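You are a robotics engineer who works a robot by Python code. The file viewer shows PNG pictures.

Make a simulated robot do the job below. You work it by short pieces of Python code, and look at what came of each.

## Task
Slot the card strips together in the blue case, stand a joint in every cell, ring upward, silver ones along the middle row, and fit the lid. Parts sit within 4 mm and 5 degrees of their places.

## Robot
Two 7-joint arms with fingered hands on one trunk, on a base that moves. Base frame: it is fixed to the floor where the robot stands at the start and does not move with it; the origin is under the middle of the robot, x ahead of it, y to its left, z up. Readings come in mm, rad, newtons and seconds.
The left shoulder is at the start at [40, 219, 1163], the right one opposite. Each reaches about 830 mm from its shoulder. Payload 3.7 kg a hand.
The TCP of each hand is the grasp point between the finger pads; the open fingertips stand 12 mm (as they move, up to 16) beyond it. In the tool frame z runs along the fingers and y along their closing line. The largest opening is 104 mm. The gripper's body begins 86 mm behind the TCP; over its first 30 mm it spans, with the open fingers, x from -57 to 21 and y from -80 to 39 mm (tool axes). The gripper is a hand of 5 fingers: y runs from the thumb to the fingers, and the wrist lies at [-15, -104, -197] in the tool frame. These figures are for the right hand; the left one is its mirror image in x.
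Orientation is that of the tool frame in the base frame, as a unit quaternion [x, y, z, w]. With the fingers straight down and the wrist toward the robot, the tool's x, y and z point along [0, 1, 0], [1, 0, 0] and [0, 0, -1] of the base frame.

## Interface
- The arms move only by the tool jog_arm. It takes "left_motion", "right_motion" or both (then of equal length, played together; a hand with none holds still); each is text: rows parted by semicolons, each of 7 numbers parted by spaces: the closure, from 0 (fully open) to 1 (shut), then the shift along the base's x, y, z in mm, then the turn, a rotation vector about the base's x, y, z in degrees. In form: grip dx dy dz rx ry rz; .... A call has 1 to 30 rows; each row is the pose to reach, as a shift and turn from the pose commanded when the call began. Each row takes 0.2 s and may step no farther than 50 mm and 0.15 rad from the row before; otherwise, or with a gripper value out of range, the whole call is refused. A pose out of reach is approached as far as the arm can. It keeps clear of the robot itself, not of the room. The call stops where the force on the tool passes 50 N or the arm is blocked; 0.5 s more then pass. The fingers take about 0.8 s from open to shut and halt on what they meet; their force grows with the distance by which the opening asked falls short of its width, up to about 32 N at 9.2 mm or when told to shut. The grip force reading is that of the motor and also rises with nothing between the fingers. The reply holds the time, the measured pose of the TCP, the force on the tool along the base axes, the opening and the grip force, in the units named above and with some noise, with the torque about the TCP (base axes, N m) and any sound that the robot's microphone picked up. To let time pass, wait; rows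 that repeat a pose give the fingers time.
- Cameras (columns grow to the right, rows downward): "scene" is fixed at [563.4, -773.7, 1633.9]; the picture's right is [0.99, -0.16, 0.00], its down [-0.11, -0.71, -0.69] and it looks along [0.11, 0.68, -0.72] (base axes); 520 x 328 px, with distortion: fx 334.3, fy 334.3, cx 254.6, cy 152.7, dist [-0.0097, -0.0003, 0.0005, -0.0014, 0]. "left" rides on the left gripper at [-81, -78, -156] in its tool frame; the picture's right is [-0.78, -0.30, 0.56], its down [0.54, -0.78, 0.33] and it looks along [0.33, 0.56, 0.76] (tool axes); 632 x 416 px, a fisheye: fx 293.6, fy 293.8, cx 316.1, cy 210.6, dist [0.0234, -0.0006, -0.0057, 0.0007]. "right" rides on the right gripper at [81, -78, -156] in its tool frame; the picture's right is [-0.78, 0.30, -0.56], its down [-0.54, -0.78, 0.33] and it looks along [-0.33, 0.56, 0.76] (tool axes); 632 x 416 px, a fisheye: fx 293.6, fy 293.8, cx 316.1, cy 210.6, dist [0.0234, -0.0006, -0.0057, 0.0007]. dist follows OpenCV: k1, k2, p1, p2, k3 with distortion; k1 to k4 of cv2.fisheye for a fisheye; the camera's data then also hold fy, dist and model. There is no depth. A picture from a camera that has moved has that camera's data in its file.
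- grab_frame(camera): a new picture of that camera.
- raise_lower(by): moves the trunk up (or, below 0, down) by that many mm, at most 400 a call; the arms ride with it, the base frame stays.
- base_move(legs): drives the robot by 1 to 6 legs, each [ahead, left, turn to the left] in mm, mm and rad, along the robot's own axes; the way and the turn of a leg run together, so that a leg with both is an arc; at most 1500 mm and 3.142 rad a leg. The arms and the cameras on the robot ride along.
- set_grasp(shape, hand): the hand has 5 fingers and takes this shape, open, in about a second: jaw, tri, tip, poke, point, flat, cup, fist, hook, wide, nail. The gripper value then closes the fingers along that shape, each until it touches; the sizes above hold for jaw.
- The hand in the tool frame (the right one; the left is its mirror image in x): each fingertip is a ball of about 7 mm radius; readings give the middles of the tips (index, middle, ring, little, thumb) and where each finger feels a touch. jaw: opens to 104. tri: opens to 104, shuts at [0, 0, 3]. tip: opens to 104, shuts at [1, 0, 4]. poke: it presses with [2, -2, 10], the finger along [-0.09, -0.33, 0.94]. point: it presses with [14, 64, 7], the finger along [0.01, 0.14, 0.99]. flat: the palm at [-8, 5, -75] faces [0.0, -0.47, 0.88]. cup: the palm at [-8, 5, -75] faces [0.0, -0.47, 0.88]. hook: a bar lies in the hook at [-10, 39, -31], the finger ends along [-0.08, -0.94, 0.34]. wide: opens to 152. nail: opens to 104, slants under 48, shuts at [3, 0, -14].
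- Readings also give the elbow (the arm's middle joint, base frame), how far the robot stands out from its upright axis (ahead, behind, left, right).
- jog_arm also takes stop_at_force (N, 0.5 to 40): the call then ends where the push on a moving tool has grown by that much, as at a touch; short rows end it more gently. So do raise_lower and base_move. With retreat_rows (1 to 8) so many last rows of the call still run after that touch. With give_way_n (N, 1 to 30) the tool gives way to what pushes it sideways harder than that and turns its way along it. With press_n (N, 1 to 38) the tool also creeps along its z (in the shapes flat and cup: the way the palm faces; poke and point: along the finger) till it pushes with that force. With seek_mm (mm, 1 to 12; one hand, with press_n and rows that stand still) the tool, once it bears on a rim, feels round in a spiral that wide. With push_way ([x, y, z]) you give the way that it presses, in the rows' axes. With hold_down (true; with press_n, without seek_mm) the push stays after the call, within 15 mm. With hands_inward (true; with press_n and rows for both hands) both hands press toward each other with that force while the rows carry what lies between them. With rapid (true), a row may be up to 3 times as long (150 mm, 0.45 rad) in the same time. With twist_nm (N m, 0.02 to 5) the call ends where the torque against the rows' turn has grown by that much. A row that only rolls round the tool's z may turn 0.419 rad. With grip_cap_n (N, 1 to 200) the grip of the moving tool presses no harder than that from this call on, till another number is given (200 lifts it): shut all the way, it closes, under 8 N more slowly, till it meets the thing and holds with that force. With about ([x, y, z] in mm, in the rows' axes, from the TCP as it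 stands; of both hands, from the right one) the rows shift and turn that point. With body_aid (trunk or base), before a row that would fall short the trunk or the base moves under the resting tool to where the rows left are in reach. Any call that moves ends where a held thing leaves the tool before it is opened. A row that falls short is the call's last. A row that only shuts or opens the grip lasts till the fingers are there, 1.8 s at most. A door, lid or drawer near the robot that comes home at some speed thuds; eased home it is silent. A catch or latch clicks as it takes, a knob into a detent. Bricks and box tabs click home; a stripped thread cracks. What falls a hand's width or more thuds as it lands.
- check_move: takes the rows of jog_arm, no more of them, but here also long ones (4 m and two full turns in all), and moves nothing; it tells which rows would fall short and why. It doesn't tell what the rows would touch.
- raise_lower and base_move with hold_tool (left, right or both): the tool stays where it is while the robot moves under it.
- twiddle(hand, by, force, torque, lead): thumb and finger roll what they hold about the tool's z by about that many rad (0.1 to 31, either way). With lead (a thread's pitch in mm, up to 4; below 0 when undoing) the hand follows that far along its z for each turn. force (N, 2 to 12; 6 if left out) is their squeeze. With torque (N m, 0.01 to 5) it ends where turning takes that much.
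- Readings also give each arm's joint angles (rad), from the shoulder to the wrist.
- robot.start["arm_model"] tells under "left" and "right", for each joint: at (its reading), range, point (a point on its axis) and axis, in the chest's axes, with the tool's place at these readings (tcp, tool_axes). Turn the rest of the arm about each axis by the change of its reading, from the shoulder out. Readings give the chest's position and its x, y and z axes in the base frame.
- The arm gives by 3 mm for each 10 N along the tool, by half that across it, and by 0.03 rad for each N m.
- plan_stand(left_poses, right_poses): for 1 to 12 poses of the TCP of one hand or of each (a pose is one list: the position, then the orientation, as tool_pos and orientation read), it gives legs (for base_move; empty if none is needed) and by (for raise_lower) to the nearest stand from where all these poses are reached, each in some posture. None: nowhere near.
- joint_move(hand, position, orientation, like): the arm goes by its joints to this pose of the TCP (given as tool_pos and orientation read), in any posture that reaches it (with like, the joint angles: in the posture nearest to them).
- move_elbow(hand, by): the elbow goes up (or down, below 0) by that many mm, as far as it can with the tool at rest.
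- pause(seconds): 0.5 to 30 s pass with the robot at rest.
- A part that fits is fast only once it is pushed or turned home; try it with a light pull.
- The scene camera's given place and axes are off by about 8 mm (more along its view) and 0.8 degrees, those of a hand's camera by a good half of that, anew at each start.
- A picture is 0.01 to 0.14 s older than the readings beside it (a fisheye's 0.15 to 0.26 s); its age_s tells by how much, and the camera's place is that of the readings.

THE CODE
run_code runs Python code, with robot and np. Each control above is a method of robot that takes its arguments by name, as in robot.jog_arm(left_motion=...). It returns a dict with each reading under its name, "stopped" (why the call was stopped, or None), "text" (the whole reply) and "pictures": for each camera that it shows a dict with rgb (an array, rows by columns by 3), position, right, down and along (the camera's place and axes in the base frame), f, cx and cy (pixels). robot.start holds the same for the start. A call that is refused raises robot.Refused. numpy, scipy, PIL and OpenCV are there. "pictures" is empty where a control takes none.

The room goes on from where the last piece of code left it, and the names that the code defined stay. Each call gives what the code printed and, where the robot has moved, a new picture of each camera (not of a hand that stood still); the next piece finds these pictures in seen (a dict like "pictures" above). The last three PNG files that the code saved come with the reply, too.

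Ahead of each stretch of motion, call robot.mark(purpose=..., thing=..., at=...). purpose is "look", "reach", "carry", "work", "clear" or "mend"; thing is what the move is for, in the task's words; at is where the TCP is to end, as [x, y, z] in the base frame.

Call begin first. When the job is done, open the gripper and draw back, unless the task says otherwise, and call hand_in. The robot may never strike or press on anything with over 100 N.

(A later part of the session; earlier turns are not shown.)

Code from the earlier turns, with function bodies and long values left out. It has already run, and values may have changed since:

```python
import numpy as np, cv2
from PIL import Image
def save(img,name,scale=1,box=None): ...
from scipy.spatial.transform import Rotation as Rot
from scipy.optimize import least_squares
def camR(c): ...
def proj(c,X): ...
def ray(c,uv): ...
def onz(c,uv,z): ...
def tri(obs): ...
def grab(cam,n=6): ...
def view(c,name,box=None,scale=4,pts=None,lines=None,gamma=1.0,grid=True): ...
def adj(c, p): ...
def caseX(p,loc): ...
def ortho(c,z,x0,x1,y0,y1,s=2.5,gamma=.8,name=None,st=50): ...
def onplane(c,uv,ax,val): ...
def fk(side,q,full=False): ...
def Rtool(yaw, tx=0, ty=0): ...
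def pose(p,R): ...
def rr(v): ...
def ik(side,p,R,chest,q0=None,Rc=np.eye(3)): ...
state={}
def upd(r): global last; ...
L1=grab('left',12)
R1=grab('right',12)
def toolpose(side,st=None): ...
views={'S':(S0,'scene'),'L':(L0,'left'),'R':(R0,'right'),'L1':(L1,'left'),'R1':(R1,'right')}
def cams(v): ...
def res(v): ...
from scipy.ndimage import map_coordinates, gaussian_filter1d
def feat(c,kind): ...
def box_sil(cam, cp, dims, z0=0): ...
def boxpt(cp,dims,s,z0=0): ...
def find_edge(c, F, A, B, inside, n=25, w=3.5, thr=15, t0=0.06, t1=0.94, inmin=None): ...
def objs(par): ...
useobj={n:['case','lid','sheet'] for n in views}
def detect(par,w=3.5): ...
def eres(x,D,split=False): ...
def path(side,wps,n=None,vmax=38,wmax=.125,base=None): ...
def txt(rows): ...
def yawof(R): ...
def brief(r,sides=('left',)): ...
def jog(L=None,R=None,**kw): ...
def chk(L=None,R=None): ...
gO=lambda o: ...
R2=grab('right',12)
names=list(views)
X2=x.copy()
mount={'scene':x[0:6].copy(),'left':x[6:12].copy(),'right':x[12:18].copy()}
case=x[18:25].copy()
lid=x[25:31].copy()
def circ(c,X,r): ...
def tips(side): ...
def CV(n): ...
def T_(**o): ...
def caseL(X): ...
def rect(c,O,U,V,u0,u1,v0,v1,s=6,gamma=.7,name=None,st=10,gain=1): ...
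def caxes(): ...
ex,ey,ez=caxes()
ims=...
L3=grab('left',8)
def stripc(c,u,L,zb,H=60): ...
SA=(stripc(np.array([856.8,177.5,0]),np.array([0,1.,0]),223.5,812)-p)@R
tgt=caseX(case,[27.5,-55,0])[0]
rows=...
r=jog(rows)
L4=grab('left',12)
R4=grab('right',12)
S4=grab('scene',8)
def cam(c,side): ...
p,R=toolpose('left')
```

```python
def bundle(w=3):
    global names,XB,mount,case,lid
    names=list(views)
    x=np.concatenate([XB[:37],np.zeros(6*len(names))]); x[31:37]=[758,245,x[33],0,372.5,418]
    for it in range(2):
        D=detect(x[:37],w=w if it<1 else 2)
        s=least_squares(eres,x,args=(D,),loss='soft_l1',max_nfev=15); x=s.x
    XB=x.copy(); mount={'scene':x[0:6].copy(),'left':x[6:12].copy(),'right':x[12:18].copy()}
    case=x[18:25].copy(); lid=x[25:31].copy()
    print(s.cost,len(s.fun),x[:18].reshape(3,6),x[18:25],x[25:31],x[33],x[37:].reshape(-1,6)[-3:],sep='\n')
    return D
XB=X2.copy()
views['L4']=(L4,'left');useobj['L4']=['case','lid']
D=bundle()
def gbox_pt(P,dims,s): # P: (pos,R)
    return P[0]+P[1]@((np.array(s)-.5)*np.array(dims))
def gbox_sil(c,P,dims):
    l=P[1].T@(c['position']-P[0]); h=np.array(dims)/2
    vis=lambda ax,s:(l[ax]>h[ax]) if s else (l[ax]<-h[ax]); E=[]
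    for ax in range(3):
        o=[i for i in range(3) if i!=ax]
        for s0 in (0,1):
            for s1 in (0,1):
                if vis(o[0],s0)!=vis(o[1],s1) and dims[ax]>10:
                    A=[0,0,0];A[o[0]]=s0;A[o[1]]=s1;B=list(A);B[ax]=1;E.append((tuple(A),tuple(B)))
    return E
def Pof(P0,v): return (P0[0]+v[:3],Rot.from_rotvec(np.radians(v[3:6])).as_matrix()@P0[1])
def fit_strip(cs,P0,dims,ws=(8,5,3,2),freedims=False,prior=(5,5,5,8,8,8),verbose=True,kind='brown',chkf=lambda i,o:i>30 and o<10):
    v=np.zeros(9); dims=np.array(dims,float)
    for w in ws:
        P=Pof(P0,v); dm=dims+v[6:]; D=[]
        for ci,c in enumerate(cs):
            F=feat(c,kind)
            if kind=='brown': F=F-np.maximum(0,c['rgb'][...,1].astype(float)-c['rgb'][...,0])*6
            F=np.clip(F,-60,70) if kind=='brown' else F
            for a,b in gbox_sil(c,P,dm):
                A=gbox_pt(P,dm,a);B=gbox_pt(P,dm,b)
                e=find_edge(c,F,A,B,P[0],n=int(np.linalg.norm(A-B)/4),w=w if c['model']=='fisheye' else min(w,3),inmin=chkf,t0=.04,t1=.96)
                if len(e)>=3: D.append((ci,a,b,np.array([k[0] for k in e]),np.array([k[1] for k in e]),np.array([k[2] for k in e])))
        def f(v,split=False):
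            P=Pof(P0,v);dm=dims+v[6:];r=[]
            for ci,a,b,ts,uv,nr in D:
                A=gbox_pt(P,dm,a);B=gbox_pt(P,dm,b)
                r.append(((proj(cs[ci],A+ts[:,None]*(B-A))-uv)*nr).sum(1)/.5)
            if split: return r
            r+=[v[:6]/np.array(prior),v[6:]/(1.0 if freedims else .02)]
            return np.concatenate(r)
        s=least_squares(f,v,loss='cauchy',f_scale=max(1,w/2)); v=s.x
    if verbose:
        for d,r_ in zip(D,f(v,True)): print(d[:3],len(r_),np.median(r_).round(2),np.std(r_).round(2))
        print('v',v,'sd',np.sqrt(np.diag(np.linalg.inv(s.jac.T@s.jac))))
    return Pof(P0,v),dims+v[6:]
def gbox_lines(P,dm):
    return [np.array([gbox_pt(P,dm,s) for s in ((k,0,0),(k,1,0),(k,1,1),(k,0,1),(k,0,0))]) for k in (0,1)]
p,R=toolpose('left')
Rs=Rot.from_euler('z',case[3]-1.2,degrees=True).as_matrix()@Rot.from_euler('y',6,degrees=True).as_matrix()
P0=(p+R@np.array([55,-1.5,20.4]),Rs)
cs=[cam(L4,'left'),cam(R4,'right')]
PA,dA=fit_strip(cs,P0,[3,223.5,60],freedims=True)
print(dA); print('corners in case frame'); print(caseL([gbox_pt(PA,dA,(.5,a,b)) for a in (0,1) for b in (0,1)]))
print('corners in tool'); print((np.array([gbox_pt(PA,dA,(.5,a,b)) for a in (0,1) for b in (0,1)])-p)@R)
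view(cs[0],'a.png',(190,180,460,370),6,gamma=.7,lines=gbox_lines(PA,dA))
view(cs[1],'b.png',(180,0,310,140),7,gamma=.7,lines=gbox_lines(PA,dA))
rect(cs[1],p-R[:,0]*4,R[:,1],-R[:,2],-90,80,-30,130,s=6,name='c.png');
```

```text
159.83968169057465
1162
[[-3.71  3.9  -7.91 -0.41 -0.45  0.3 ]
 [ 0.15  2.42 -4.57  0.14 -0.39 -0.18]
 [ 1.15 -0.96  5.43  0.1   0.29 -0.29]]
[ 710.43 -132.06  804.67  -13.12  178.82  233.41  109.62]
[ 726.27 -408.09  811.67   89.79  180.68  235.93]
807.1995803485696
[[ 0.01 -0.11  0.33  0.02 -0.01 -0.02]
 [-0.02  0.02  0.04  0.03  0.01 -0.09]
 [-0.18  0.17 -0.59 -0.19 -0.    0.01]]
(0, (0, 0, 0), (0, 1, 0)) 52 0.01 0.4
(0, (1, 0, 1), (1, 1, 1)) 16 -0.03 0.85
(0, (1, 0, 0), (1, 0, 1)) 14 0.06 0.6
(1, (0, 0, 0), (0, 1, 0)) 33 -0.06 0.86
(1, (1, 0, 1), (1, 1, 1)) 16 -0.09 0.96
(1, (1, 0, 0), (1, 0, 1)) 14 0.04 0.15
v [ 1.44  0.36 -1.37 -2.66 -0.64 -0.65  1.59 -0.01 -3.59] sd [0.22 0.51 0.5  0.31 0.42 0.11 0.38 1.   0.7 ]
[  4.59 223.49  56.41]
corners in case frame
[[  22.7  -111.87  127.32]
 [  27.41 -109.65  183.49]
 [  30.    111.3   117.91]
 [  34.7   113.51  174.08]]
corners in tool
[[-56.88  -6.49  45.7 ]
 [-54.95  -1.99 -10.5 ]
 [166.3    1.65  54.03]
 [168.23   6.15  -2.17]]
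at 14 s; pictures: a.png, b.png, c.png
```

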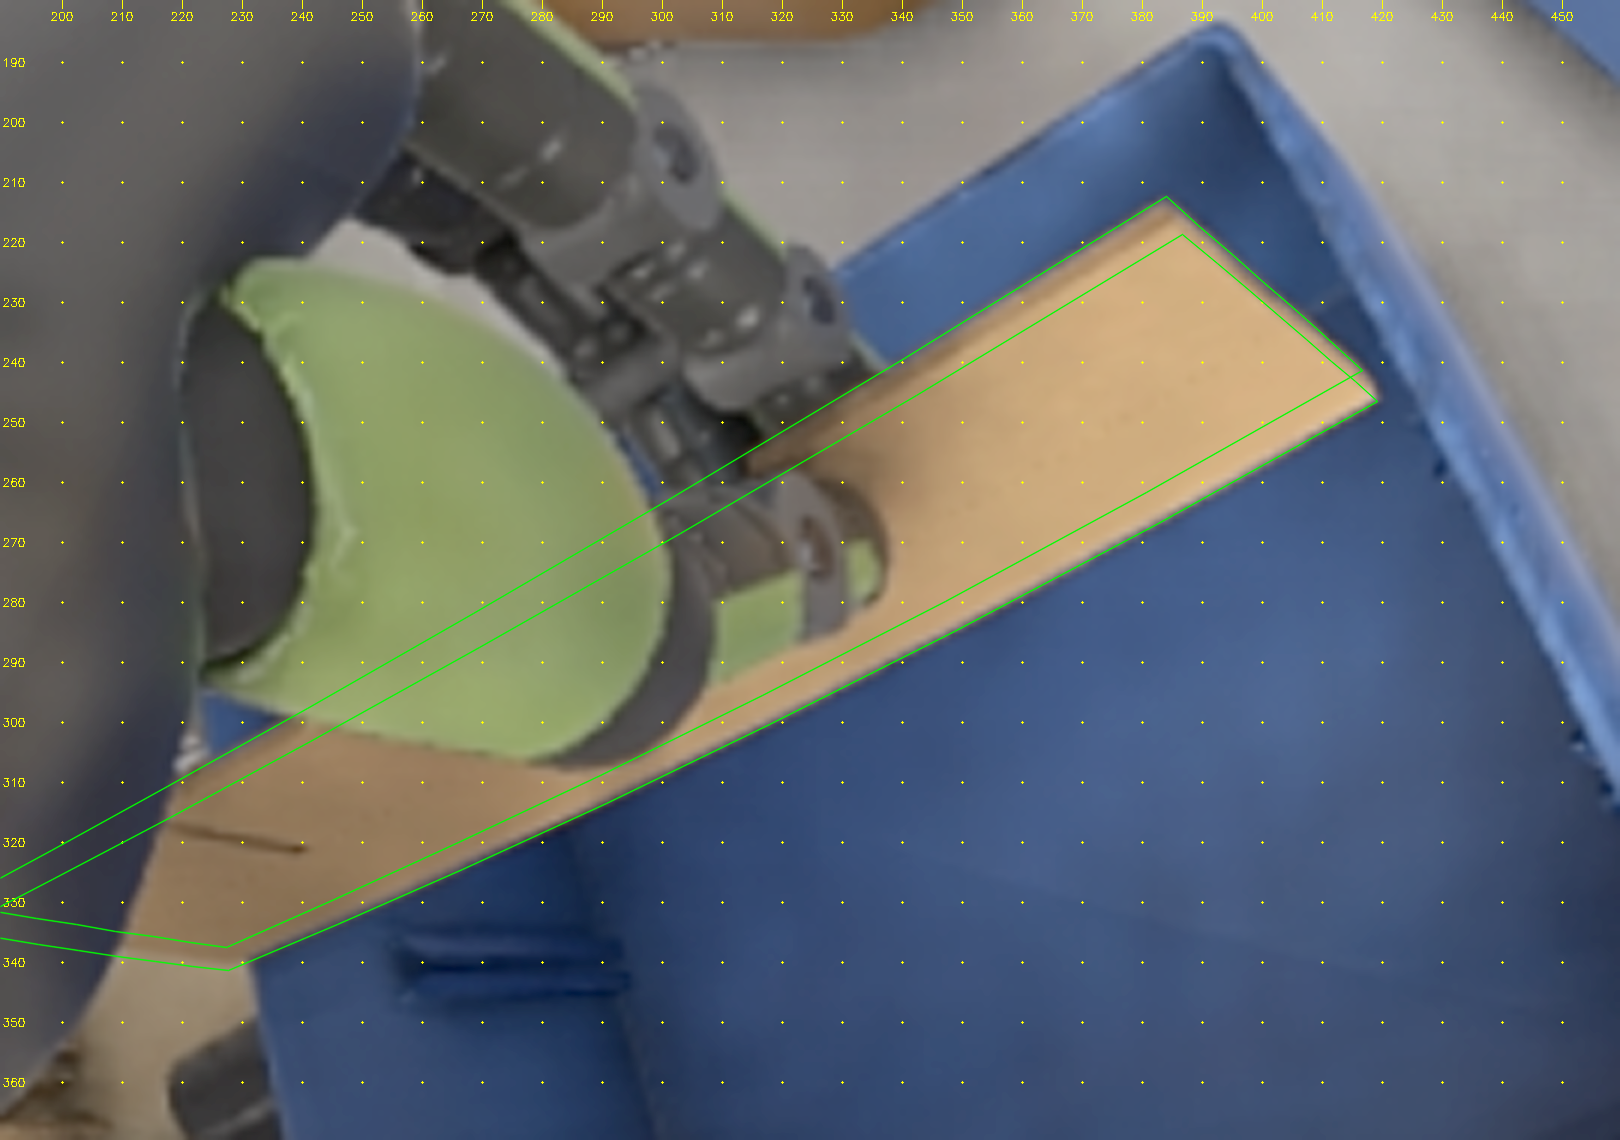

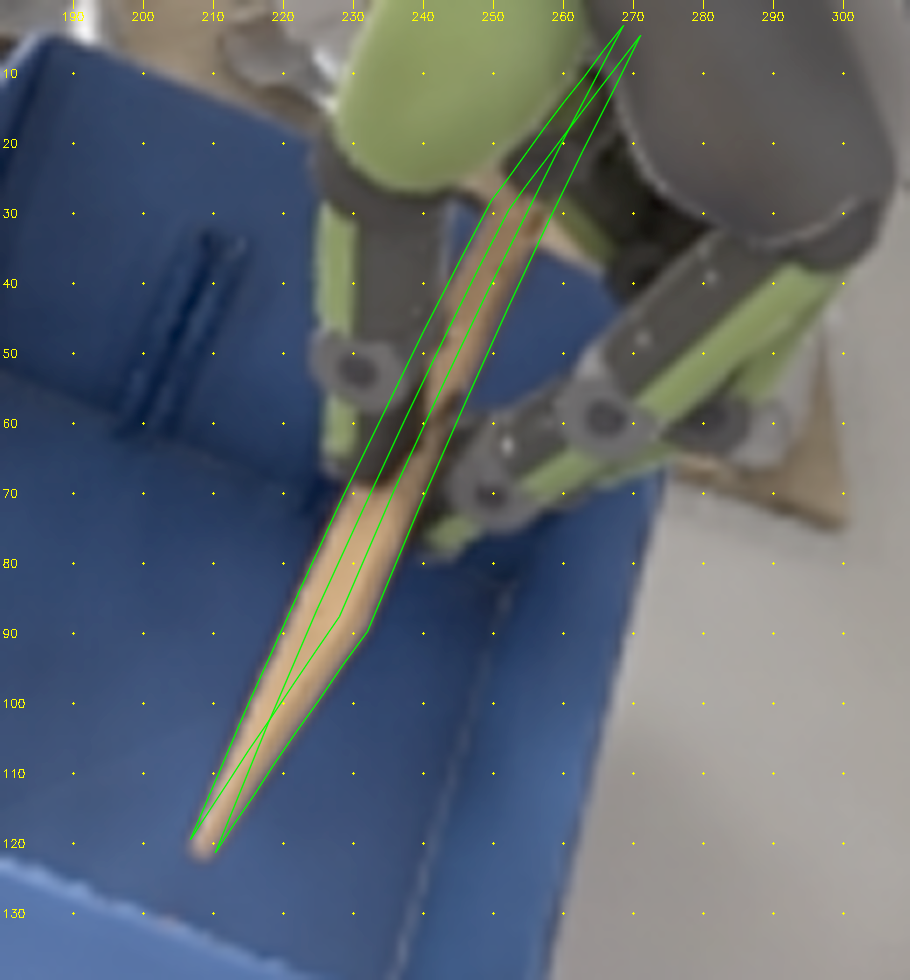

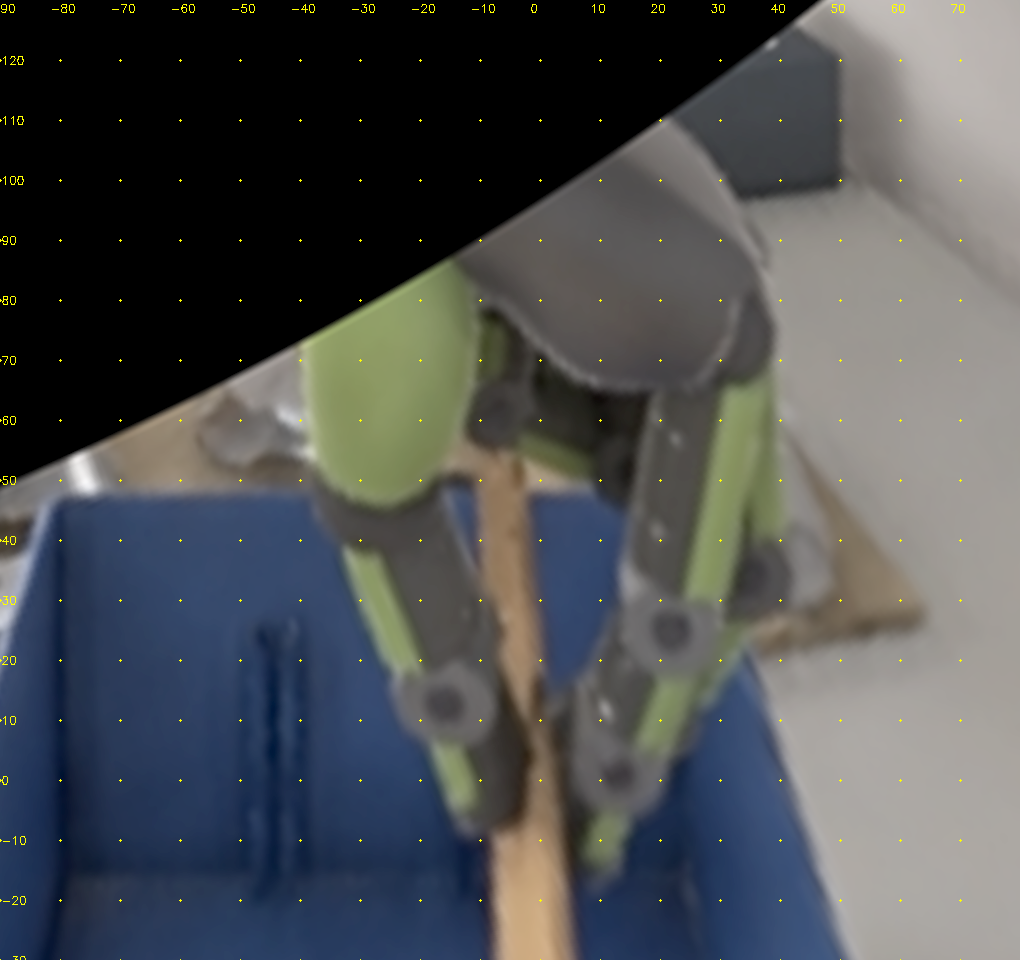

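```python
def find_edge2(c,A,B,inside,n=25,w=3.5,t0=.04,t1=.96,gate=None,thr=12):
    a=c['rgb'].astype(float); Y=a@np.array([.3,.59,.11])
    e=find_edge(c,Y,A,B,inside,n=n,w=w,thr=thr,t0=t0,t1=t1); out=[]
    for t,uv,nr in e:
        g=lambda q:np.array([map_coordinates(a[...,k],[[q[1]],[q[0]]],order=1)[0] for k in range(3)])
        if gate(g(uv-1.8*nr),g(uv+3*nr)): out.append((t,uv,nr))
    return out
gate_card=lambda i,o:(i[0]-i[2]>12 and i[0]>i[1]+8 and o[2]-o[0]>8)
def fit_strip(cs,P0,dims,ws=(5,3,2),dsd=(.02,.02,.02),prior=(5,5,5,8,8,8),pts=(),verbose=True,gate=gate_card):
    v=np.zeros(9); dims=np.array(dims,float)
    for w in ws:
        P=Pof(P0,v); dm=dims+v[6:]; D=[]
        for ci,c in enumerate(cs):
            for a,b in gbox_sil(c,P,dm):
                A=gbox_pt(P,dm,a);B=gbox_pt(P,dm,b)
                e=find_edge2(c,A,B,P[0],n=int(np.linalg.norm(A-B)/4),w=w if c['model']=='fisheye' else min(w,2),gate=gate)
                if len(e)>=3: D.append((ci,a,b,np.array([k[0] for k in e]),np.array([k[1] for k in e]),np.array([k[2] for k in e])))
        def f(v,split=False):
            P=Pof(P0,v);dm=dims+v[6:];r=[]
            for ci,a,b,ts,uv,nr in D:
                A=gbox_pt(P,dm,a);B=gbox_pt(P,dm,b)
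                r.append(((proj(cs[ci],A+ts[:,None]*(B-A))-uv)*nr).sum(1)/.7)
            for ci,s_,uv,sd in pts: r.append((proj(cs[ci],gbox_pt(P,dm,s_))[0]-uv)/sd)
            if split: return r
            r+=[v[:6]/np.array(prior),v[6:]/np.array(dsd)]
            return np.concatenate(r)
        s=least_squares(f,v,loss='cauchy',f_scale=max(1.5,w/2)); v=s.x
    if verbose:
        rr=f(v,True)
        for d,r_ in zip(D,rr): print(d[:3],len(r_),np.median(r_).round(2),np.std(r_).round(2))
        print('pts',[a.round(1).tolist() for a in rr[len(D):]])
        print('v',v,'sd',np.sqrt(np.diag(np.linalg.inv(s.jac.T@s.jac))))
    return Pof(P0,v),dims+v[6:]
pts=[(0,(0,0,0),(419,245.5),.5),(0,(1,0,1),(384,213),.5),(1,(.5,0,0),(208.5,122),.5),(0,(0,.5+55/223.5,.52),(240,321),.7)]
PA,dA=fit_strip(cs,(p+R@np.array([55,-1,20.4]),Rs),[3,223.5,60],dsd=(.5,.02,1.5),pts=pts)
print(dA); print('corners in case frame'); print(caseL([gbox_pt(PA,dA,(.5,a,b)) for a in (0,1) for b in (0,1)]))
print('corners in tool'); print((np.array([gbox_pt(PA,dA,(.5,a,b)) for a in (0,1) for b in (0,1)])-p)@R)
view(cs[0],'a.png',(190,180,460,370),6,gamma=.7,lines=gbox_lines(PA,dA))
view(cs[1],'b.png',(180,0,310,140),7,gamma=.7,lines=gbox_lines(PA,dA))
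ex,ey,ez=caxes()
ims=[rect(CV(n),case[:3]+sg*ey*(case[5]/2-3-dd),ex,ez,-60,60,-5,115,s=6,gain=1.5) for n,sg,dd in (('L4',1,0),('L4',1,6))]
Image.fromarray(np.hstack(ims[:2])).save('c.png')
```

```text
(0, (0, 0, 0), (0, 1, 0)) 55 0.02 0.14
(0, (1, 0, 1), (1, 1, 1)) 11 -0.13 0.4
(0, (1, 0, 0), (1, 0, 1)) 14 0.0 0.77
(1, (0, 0, 0), (0, 1, 0)) 31 -0.19 0.15
(1, (1, 0, 1), (1, 1, 1)) 18 0.21 1.05
(1, (1, 0, 0), (1, 0, 1)) 14 -0.33 0.37
pts [[0.0, 0.8], [-0.1, -0.2], [-0.5, -1.5], [-3.8, 1.6]]
v [ 0.81  0.55 -1.03 -2.48 -1.34 -0.56  0.08 -0.   -0.84] sd [0.2  0.15 0.52 0.27 0.44 0.1  0.33 0.02 0.77]
[  3.08 223.5   59.16]
corners in case frame
[[  22.92 -111.75  125.59]
 [  27.19 -109.76  184.56]
 [  29.9   111.49  117.53]
 [  34.16  113.49  176.5 ]]
corners in tool
[[-56.76  -6.26  47.43]
 [-55.06  -2.21 -11.56]
 [166.49   1.55  54.41]
 [168.2    5.61  -4.58]]
at 14 s; pictures: a.png, b.png, c.png
```

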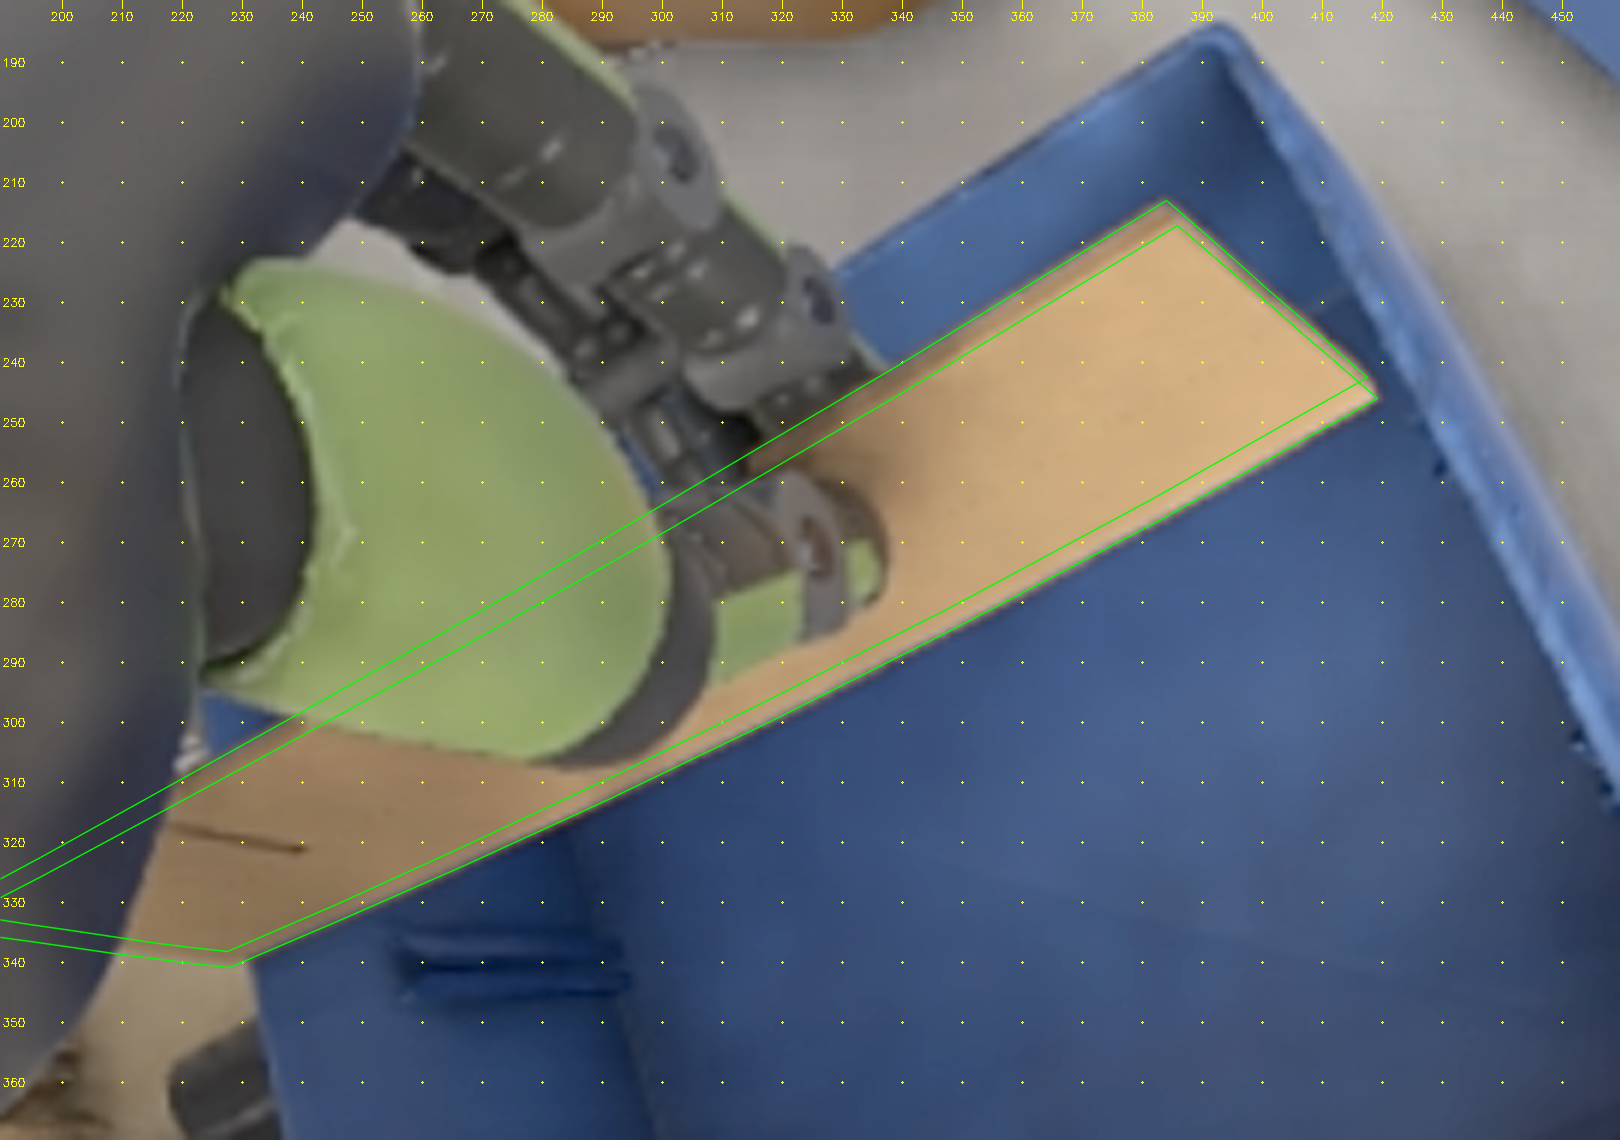

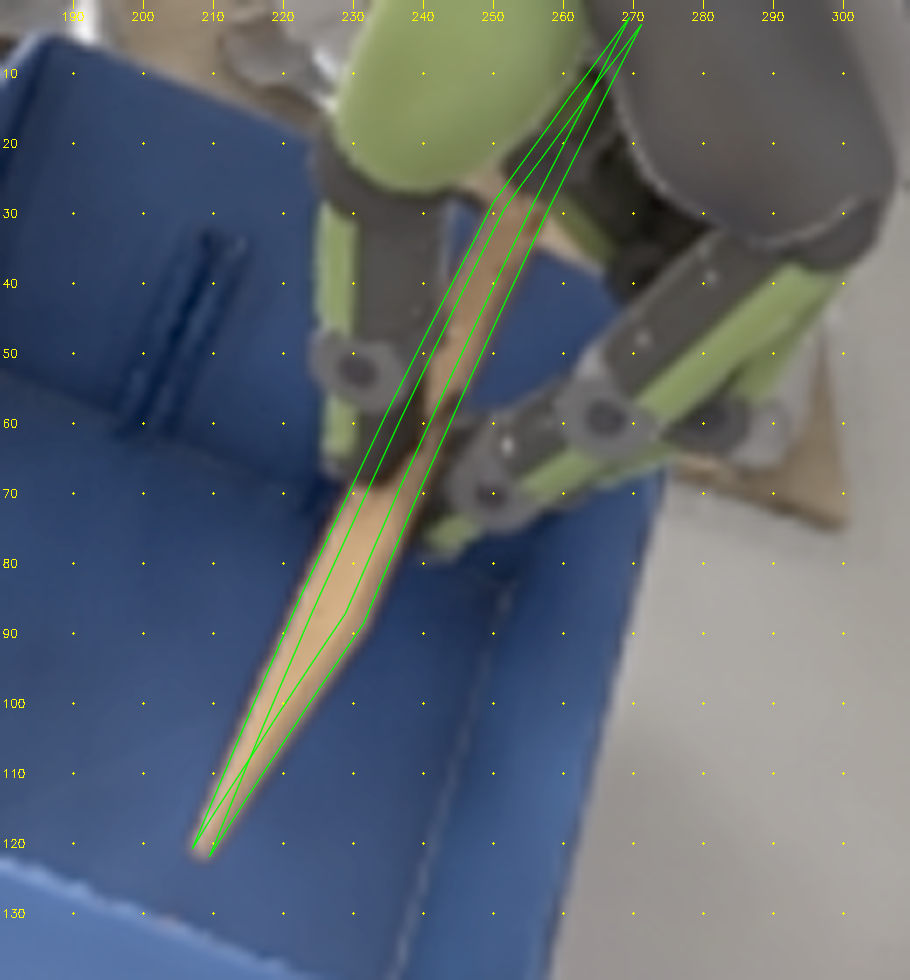

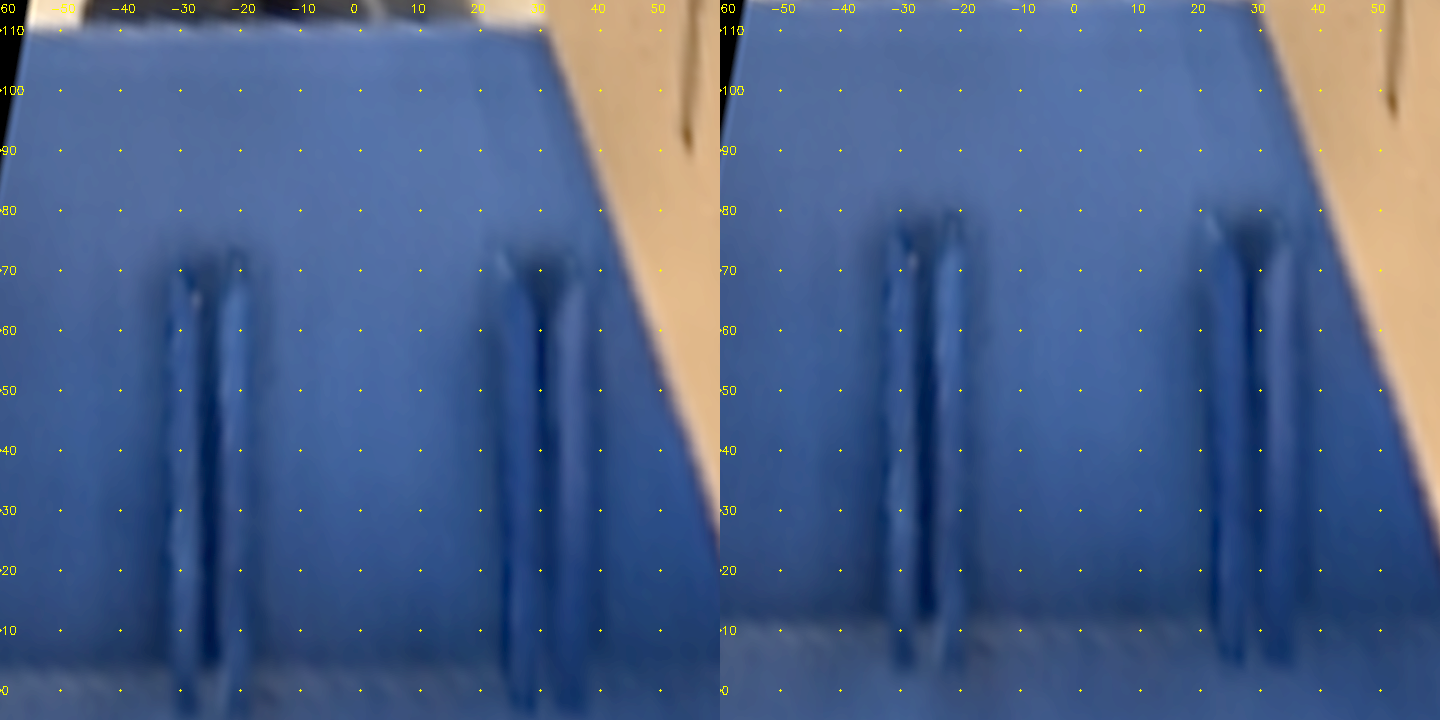

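```python
def find_edge3(c,A,B,inside,sign,gate,n=25,w=3.5,t0=.06,t1=.94,thr=15):
    a=c['rgb'].astype(float); Y=sign*(a@np.array([.3,.59,.11]))
    e=find_edge(c,Y,A,B,inside,n=n,w=w,thr=thr,t0=t0,t1=t1); out=[]
    for t,uv,nr in e:
        g=lambda q:np.array([map_coordinates(a[...,k],[[q[1]],[q[0]]],order=1)[0] for k in range(3)])
        if gate(g(uv-2.5*nr),g(uv+3*nr)): out.append((t,uv,nr))
    return out
gate_blue=lambda i,o:(i[2]-i[0]>22 and o[2]-o[0]<6 and o.mean()>70)
gate_sheet=lambda i,o:(i[0]-i[2]>22 and 0<o[0]-o[2]<28 and o.mean()>90)
def detect_view(n,c,O,use,w):
    D=[]
    for on,(cp,dm,z0,kind) in O.items():
        if on not in use: continue
        ctr=boxpt(cp,dm,(.5,.5,.5),z0)
        for a,b in box_sil(c,cp,dm,z0):
            if on!='case' and a[2]!=b[2]: continue
            e=find_edge3(c,boxpt(cp,dm,a,z0),boxpt(cp,dm,b,z0),ctr,-1,gate_blue if kind=='blue' else gate_sheet,n=10 if a[2]!=b[2] else 22,w=w)
            if len(e)>=3: D.append((n,on,a,b,np.array([k[0] for k in e]),np.array([k[1] for k in e]),np.array([k[2] for k in e])))
    return D
def detect(par,w=3.5):
    cs=cams(par);D=[]
    for n in names: D+=detect_view(n,cs[n],objs(par),[u for u in useobj[n] if u!='sheet'],w)
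    return D
VSD=np.array([.4,.4,.4,.1,.1,.1])
def eres(x,D,split=False):
    par=x[:37]; cs=cams(par); O=objs(par); r=[]
    ex=x[37:37+6*len(names)].reshape(-1,6); cs={n:adj(cs[n],ex[i]) for i,n in enumerate(names)}
    for n,on,a,b,ts,uv,nr in D:
        cp,dm,z0,_=O[on];A=boxpt(cp,dm,a,z0);B=boxpt(cp,dm,b,z0)
        r.append(((proj(cs[n],A+ts[:,None]*(B-A))-uv)*nr).sum(1)/.7)
    if split: return r
    v=par
    r+=[v[0:3]/np.array([5,5,8]),v[3:6]/.5,v[6:9]/2.7,v[9:12]/.28,v[12:15]/2.7,v[15:18]/.28,(ex/VSD).ravel(),(par[31:37]-[758,245,808,0,372.5,418])]
    return np.concatenate(r)
D=bundle()
for d,r_ in zip(D,eres(XB,D,True)): print(d[:4],len(r_),(.7*np.mean(r_)).round(2),(.7*np.std(r_)).round(2))
print(XB[37:].reshape(-1,6))
```

```text
102.90694734136527
848
[[ -2.35   5.12 -13.74  -0.23  -0.66   0.49]
 [ -0.     4.44  -5.34   0.02  -0.24  -0.2 ]
 [  0.61  -0.52   2.7   -0.02   0.18  -0.22]]
[ 708.69 -131.43  803.47  -13.09  178.37  233.21  111.07]
[ 724.59 -408.26  808.9    89.84  184.05  237.91]
808.0
[[-0.19 -0.01  0.22  0.01 -0.12 -0.  ]
 [-0.04  0.06 -0.02  0.33 -0.02 -0.12]
 [ 0.12  0.02 -0.18 -0.06  0.08  0.02]]
('S', 'case', (0, 0, 0), (1, 0, 0)) 22 0.06 0.08
('S', 'case', (0, 1, 1), (1, 1, 1)) 10 0.17 0.11
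('S', 'case', (0, 0, 1), (0, 1, 1)) 22 0.14 0.22
('S', 'case', (1, 0, 1), (1, 1, 1)) 13 0.57 0.78
('S', 'case', (0, 0, 0), (0, 0, 1)) 10 -0.04 0.11
('S', 'case', (1, 0, 0), (1, 0, 1)) 4 -0.29 0.34
('S', 'lid', (0, 0, 1), (1, 0, 1)) 22 -0.06 0.09
('S', 'lid', (0, 1, 0), (1, 1, 0)) 22 -0.01 0.1
('S', 'lid', (0, 0, 0), (0, 1, 0)) 22 -0.15 0.41
('S', 'lid', (1, 0, 1), (1, 1, 1)) 22 -0.17 0.08
('L', 'case', (0, 0, 0), (0, 1, 0)) 22 -0.06 0.08
('L', 'case', (1, 0, 1), (1, 1, 1)) 5 -0.08 0.08
('L', 'case', (1, 1, 0), (1, 1, 1)) 9 -0.02 0.1
('R', 'case', (0, 1, 1), (1, 1, 1)) 22 -0.22 0.3
('R', 'case', (0, 0, 0), (0, 1, 0)) 22 -0.06 0.15
('R', 'case', (1, 0, 1), (1, 1, 1)) 6 0.11 0.23
('R', 'case', (0, 0, 0), (0, 0, 1)) 10 -0.09 0.23
('R', 'case', (0, 1, 0), (0, 1, 1)) 9 0.18 0.18
('R', 'lid', (1, 0, 0), (1, 1, 0)) 8 0.31 0.62
('L1', 'case', (0, 1, 0), (1, 1, 0)) 17 0.36 0.09
('L1', 'case', (1, 0, 1), (1, 1, 1)) 19 -0.12 0.17
('L1', 'case', (1, 1, 0), (1, 1, 1)) 10 -1.18 0.6
('L1', 'lid', (0, 0, 1), (1, 0, 1)) 22 0.12 0.06
('L1', 'lid', (0, 0, 1), (0, 1, 1)) 7 0.11 0.04
('R1', 'case', (0, 0, 1), (1, 0, 1)) 22 -0.21 0.11
('R1', 'case', (0, 1, 1), (1, 1, 1)) 22 -0.03 0.44
('R1', 'case', (1, 0, 1), (1, 1, 1)) 22 0.09 0.09
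('R1', 'case', (0, 0, 0), (0, 0, 1)) 4 0.57 0.36
('R1', 'lid', (0, 0, 1), (1, 0, 1)) 17 -0.12 0.12
('R1', 'lid', (0, 1, 0), (1, 1, 0)) 21 0.02 0.26
('R1', 'lid', (0, 0, 1), (0, 1, 1)) 14 0.2 0.19
('R1', 'lid', (1, 0, 0), (1, 1, 0)) 19 -0.03 0.28
('L2', 'case', (1, 0, 1), (1, 1, 1)) 4 -0.07 0.03
('L2', 'case', (1, 1, 0), (1, 1, 1)) 6 0.17 0.25
('R2', 'case', (0, 0, 0), (1, 0, 0)) 22 0.05 0.16
('R2', 'case', (0, 1, 1), (1, 1, 1)) 10 0.15 1.06
('R2', 'case', (0, 0, 1), (0, 1, 1)) 17 0.05 0.12
('R2', 'case', (1, 0, 1), (1, 1, 1)) 15 -0.66 0.25
('R2', 'case', (0, 0, 0), (0, 0, 1)) 10 0.03 0.28
('R2', 'case', (1, 0, 0), (1, 0, 1)) 10 0.93 0.24
('R2', 'lid', (0, 0, 1), (1, 0, 1)) 21 -0.06 0.16
('R2', 'lid', (0, 1, 1), (1, 1, 1)) 22 -0.18 0.13
('R2', 'lid', (0, 0, 1), (0, 1, 1)) 16 0.1 0.24
('R2', 'lid', (1, 0, 1), (1, 1, 1)) 22 0.11 0.18
('L4', 'case', (0, 0, 1), (0, 1, 1)) 3 -0.87 0.03
('L4', 'case', (1, 0, 1), (1, 1, 1)) 7 0.15 0.14
('L4', 'case', (0, 0, 0), (0, 0, 1)) 10 0.33 0.27
('L4', 'case', (1, 0, 0), (1, 0, 1)) 9 -0.32 0.65
('L4', 'lid', (0, 0, 1), (1, 0, 1)) 22 0.06 0.08
('L4', 'lid', (0, 1, 1), (1, 1, 1)) 16 0.21 0.21
('L4', 'lid', (0, 0, 1), (0, 1, 1)) 20 -0.1 0.07
('L4', 'lid', (1, 0, 0), (1, 1, 0)) 16 -0.2 0.71
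[[-0.01  0.02 -0.02 -0.01 -0.02  0.01]
 [-0.03 -0.17  0.01  0.09 -0.02 -0.11]
 [ 0.05  0.04  0.38 -0.05  0.    0.09]
 [ 0.09  0.22 -0.09 -0.02  0.01  0.04]
 [-0.   -0.12 -0.25 -0.07  0.05 -0.01]
 [-0.19 -0.01  0.22  0.01 -0.12 -0.  ]
 [-0.04  0.06 -0.02  0.33 -0.02 -0.12]
 [ 0.12  0.02 -0.18 -0.06  0.08  0.02]]
at 14 s; pictures: none, as the robot has not moved
```

```python
def detect_view(n,c,O,use,w):
    D=[]
    for on,(cp,dm,z0,kind) in O.items():
        if on not in use: continue
        F=feat(c,'blue'); ctr=boxpt(cp,dm,(.5,.5,.5),z0)
        for a,b in box_sil(c,cp,dm,z0):
            if on!='case' and a[2]!=b[2]: continue
            e=find_edge(c,F,boxpt(cp,dm,a,z0),boxpt(cp,dm,b,z0),ctr,n=10 if a[2]!=b[2] else 22,w=w,inmin=lambda i,o:i>25 and o<8)
            if len(e)>=3: D.append((n,on,a,b,np.array([k[0] for k in e]),np.array([k[1] for k in e]),np.array([k[2] for k in e])))
    return D
XB=X2.copy(); D=bundle()
cov=None
def register(c,side,use=('case','lid'),w=3,verbose=False):
    c0=adj(c,mount[side]); O=objs(np.concatenate([np.zeros(18),case,lid,XB[31:37]])); v=np.zeros(6)
    for it in range(2):
        D=detect_view('',adj(c0,v),O,use,w if it==0 else 2)
        def f(v):
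            cc=adj(c0,v); r=[v/VSD]
            for n,on,a,b,ts,uv,nr in D:
                cp,dm,z0,_=O[on];A=boxpt(cp,dm,a,z0);B=boxpt(cp,dm,b,z0)
                r.append(((proj(cc,A+ts[:,None]*(B-A))-uv)*nr).sum(1)/.9)
            return np.concatenate(r)
        s=least_squares(f,v,loss='soft_l1'); v=s.x
    if verbose: print('reg',side,v,len(s.fun),np.std(s.fun).round(2))
    return adj(c0,v)
cs=[register(L4,'left',verbose=True),register(R4,'right',verbose=True)]
pts=[(0,(0,0,0),(419,245.5),.5),(0,(1,0,1),(384,213),.5),(1,(.5,0,0),(208.5,122),.7),(0,(0,.5+55.3/223.5,.5),(240,321),1)]
PA,dA=fit_strip(cs,(p+R@np.array([55,-1,20.4]),Rs),[3,223.5,60],dsd=(.3,.02,1.),pts=pts)
print(dA); print('corners in case frame'); print(caseL([gbox_pt(PA,dA,(.5,a,b)) for a in (0,1) for b in (0,1)]))
print('corners in tool'); print((np.array([gbox_pt(PA,dA,(.5,a,b)) for a in (0,1) for b in (0,1)])-p)@R)
ex,ey,ez=caxes()
ims=[rect(c_,case[:3]+sg*ey*(case[5]/2-3-dd),ex,ez,-60,60,-5,115,s=6,gain=1.5) for c_,sg,dd in ((cs[0],1,6),(register(R2,'right'),1,6))]
ims2=[rect(c_,case[:3]+sg*ey*(case[5]/2-3-dd),ex,ez,-60,60,-5,115,s=6,gain=1.5) for c_,sg,dd in ((register(L1,'left'),-1,6),(register(R1,'right'),1,6))]
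Image.fromarray(np.vstack([np.hstack(ims),np.hstack(ims2)])).save('c.png')
```

```text
84.02342771811988
1005
[[-3.61  3.45 -7.56 -0.43 -0.43  0.36]
 [-0.13  2.15 -4.09  0.14 -0.35 -0.12]
 [ 0.77 -0.93  5.53  0.08  0.31 -0.22]]
[ 710.8  -131.99  804.28  -13.18  178.84  233.44  109.73]
[ 726.25 -408.07  811.38   89.73  180.69  235.91]
808.0
[[-0.14 -0.1   0.15  0.02 -0.06 -0.02]
 [-0.01  0.05  0.08  0.03  0.03 -0.1 ]
 [-0.12  0.18 -0.64 -0.22  0.01  0.01]]
reg left [-0.05  0.14 -0.67 -0.22  0.    0.01] 152 0.49
reg right [ 0.06  0.43 -0.97 -0.06  0.01 -0.02] 181 0.45
(0, (0, 0, 0), (0, 1, 0)) 55 -0.01 0.13
(0, (1, 0, 1), (1, 1, 1)) 12 -0.24 0.45
(0, (1, 0, 0), (1, 0, 1)) 15 -0.03 0.72
(1, (0, 0, 0), (0, 1, 0)) 32 -0.09 0.22
(1, (1, 0, 1), (1, 1, 1)) 18 0.23 1.01
(1, (1, 0, 0), (1, 0, 1)) 15 -0.22 0.32
pts [[0.3, 0.6], [-0.3, 0.0], [-0.4, -1.0], [-0.6, 0.8]]
v [ 1.02  1.15 -2.66 -2.5  -1.21 -0.55  0.01 -0.    0.01] sd [0.19 0.15 0.47 0.24 0.36 0.1  0.24 0.02 0.63]
[  3.01 223.5   60.01]
corners in case frame
[[  22.69 -111.29  124.02]
 [  27.15 -109.22  183.83]
 [  29.39  111.96  115.78]
 [  33.85  114.03  175.59]]
corners in tool
[[-56.15  -6.27  49.39]
 [-54.38  -2.02 -10.45]
 [167.1    1.52  56.56]
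 [168.87   5.76  -3.28]]
at 14 s; pictures: c.png
```

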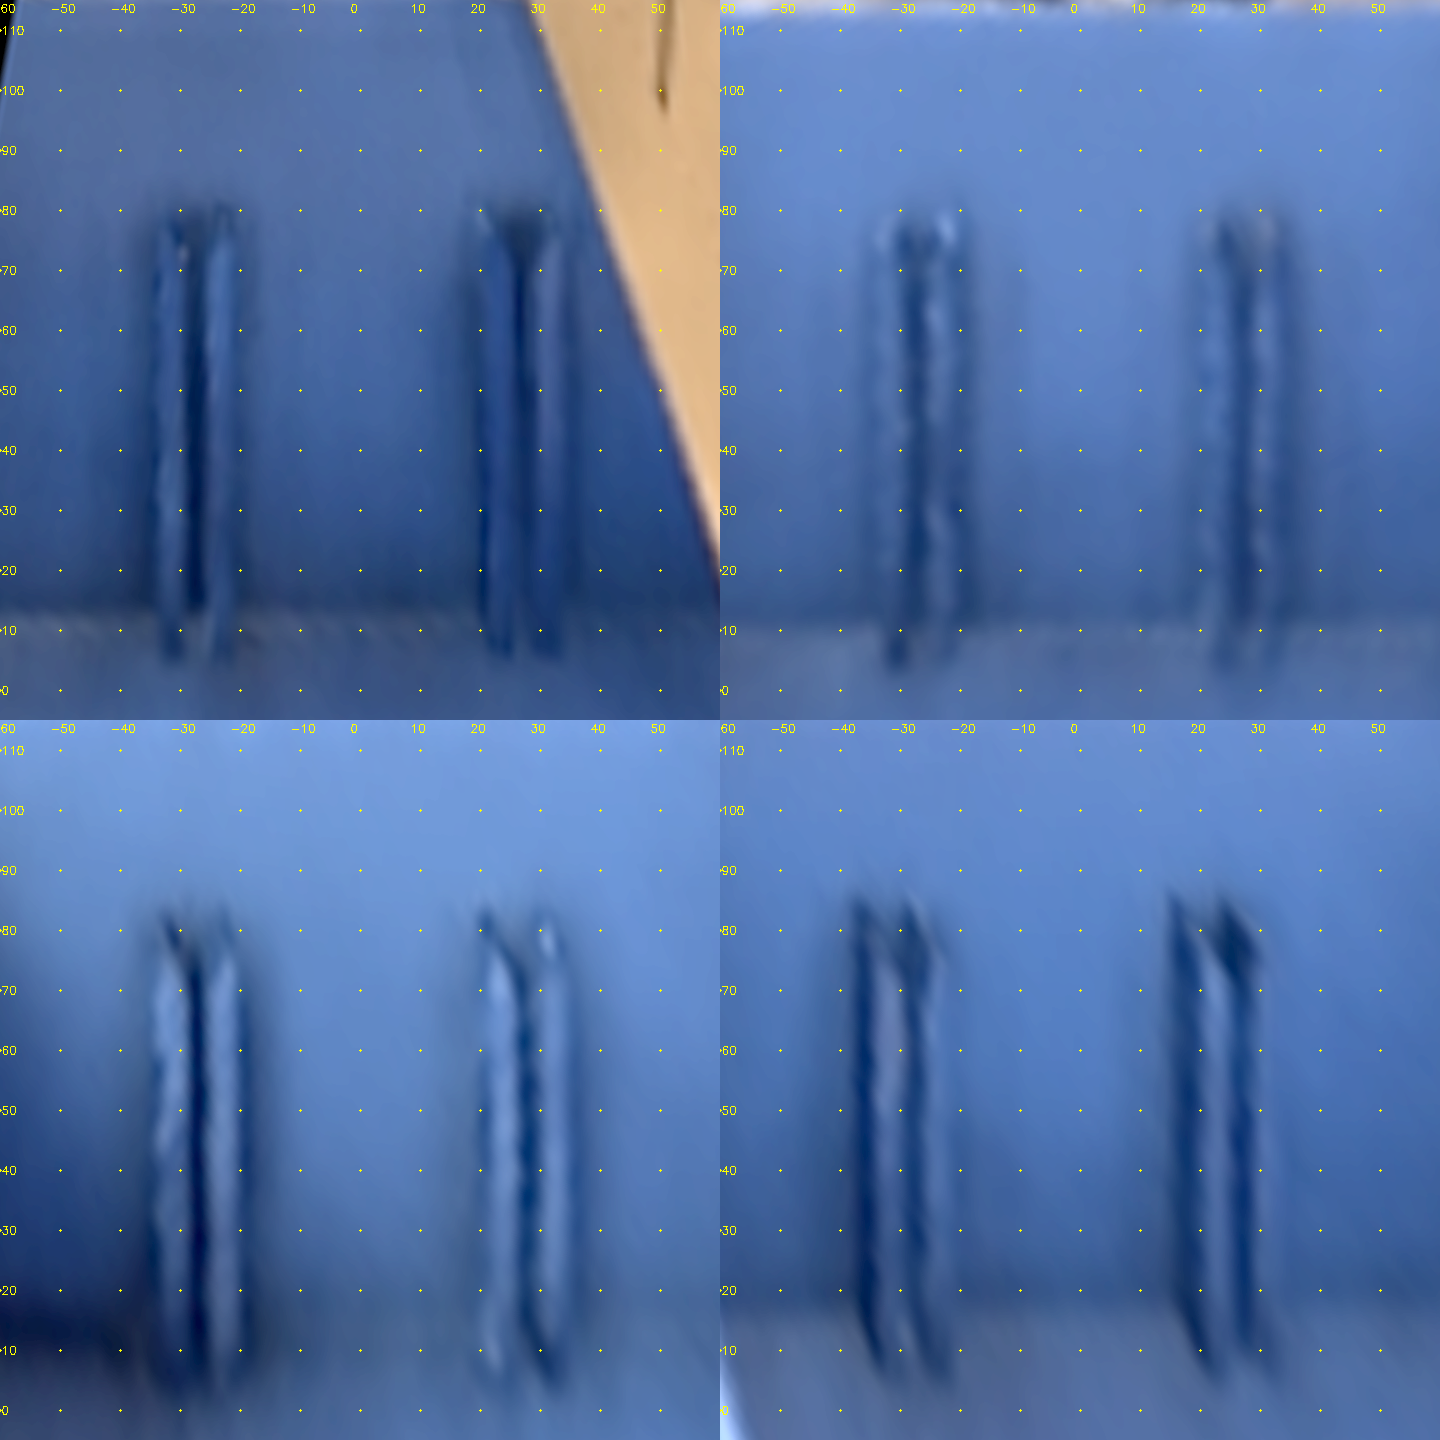

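```python
def Rz(a): return Rot.from_euler('z',a,degrees=True).as_matrix()
def carry_to(side,Pn,Pt):
    p,R=toolpose(side); Q=Pt[1]@Pn[1].T
    return Q@(p-Pn[0])+Pt[0],Q@R
def intool(side,P):
    p,R=toolpose(side); return (R.T@(P[0]-p),R.T@P[1])
def fromtool(side,P):
    p,R=toolpose(side); return (p+R@P[0],R@P[1])
PAt=intool('left',PA)
Pt=(caseX(case,[27.4,0,114+30])[0],Rz(case[3]))
p1,R1_=carry_to('left',PA,Pt); print(p1-p,np.degrees(Rot.from_matrix(R1_@R.T).as_rotvec()))
r=jog(path('left',[(p1,R1_,1)],n=3))
def look_strip(Pt_,dims,tag='',gate=gate_card,ws=(4,2.5,2),prior=(2,2,2,2,2,2),verbose=False,boxL=(170,160,500,416),boxR=(130,0,310,160),pts=()):
    global cs
    cs=[register(grab('left',10),'left'),register(grab('right',10),'right')]
    P,dm=fit_strip(cs,fromtool('left',Pt_),dims,ws=ws,prior=prior,verbose=verbose,gate=gate,pts=pts)
    print('corners in case frame'); print(caseL([gbox_pt(P,dm,(.5,a,b)) for a in (0,1) for b in (0,1)]))
    view(cs[0],'a.png',boxL,4.5,gamma=.65,lines=gbox_lines(P,dm)[:1])
    view(cs[1],'b.png',boxR,6,gamma=.65,lines=gbox_lines(P,dm)[:1])
    return P
PA=look_strip(PAt,[3,223.5,60],verbose=True)
```

```text
[-1.21 -1.92 -7.78] [ 1.03 -4.59  1.8 ]
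left p [ 725.5 -195.1  970.4] yaw -11.44 z-axis [0.077, 0.019, -0.997] F [0.2, -0.8, -0.4] M [0.03, 0.0, 0.0] open 0.0 gf 13.8 elbow [583.5, 115.2, 1063.0]
t 15.4 stopped: None {'left_touch': [[-7.1, 0.3, 4.2], [10.2, 0.8, 3.5], None, None, [1.2, -2.4, 3.0]]}
(0, (0, 0, 0), (0, 1, 0)) 55 -0.12 0.17
(0, (1, 0, 1), (1, 1, 1)) 11 -0.33 0.39
(0, (1, 0, 0), (1, 0, 1)) 15 -0.15 0.67
(1, (0, 0, 0), (0, 1, 0)) 38 0.14 0.3
(1, (1, 0, 1), (1, 1, 1)) 19 1.96 1.12
(1, (1, 0, 0), (1, 0, 1)) 15 -0.33 0.21
pts []
v [-1.01  0.71 -0.38 -0.07 -0.21  0.24  0.   -0.    0.  ] sd [0.24 0.16 0.48 0.26 0.21 0.12 0.02 0.02 0.02]
corners in case frame
[[  27.23 -112.13  114.18]
 [  26.95 -112.39  174.18]
 [  27.24  111.37  115.15]
 [  26.95  111.11  175.15]]
at 15 s; pictures: scene, left, a.png, b.png
```

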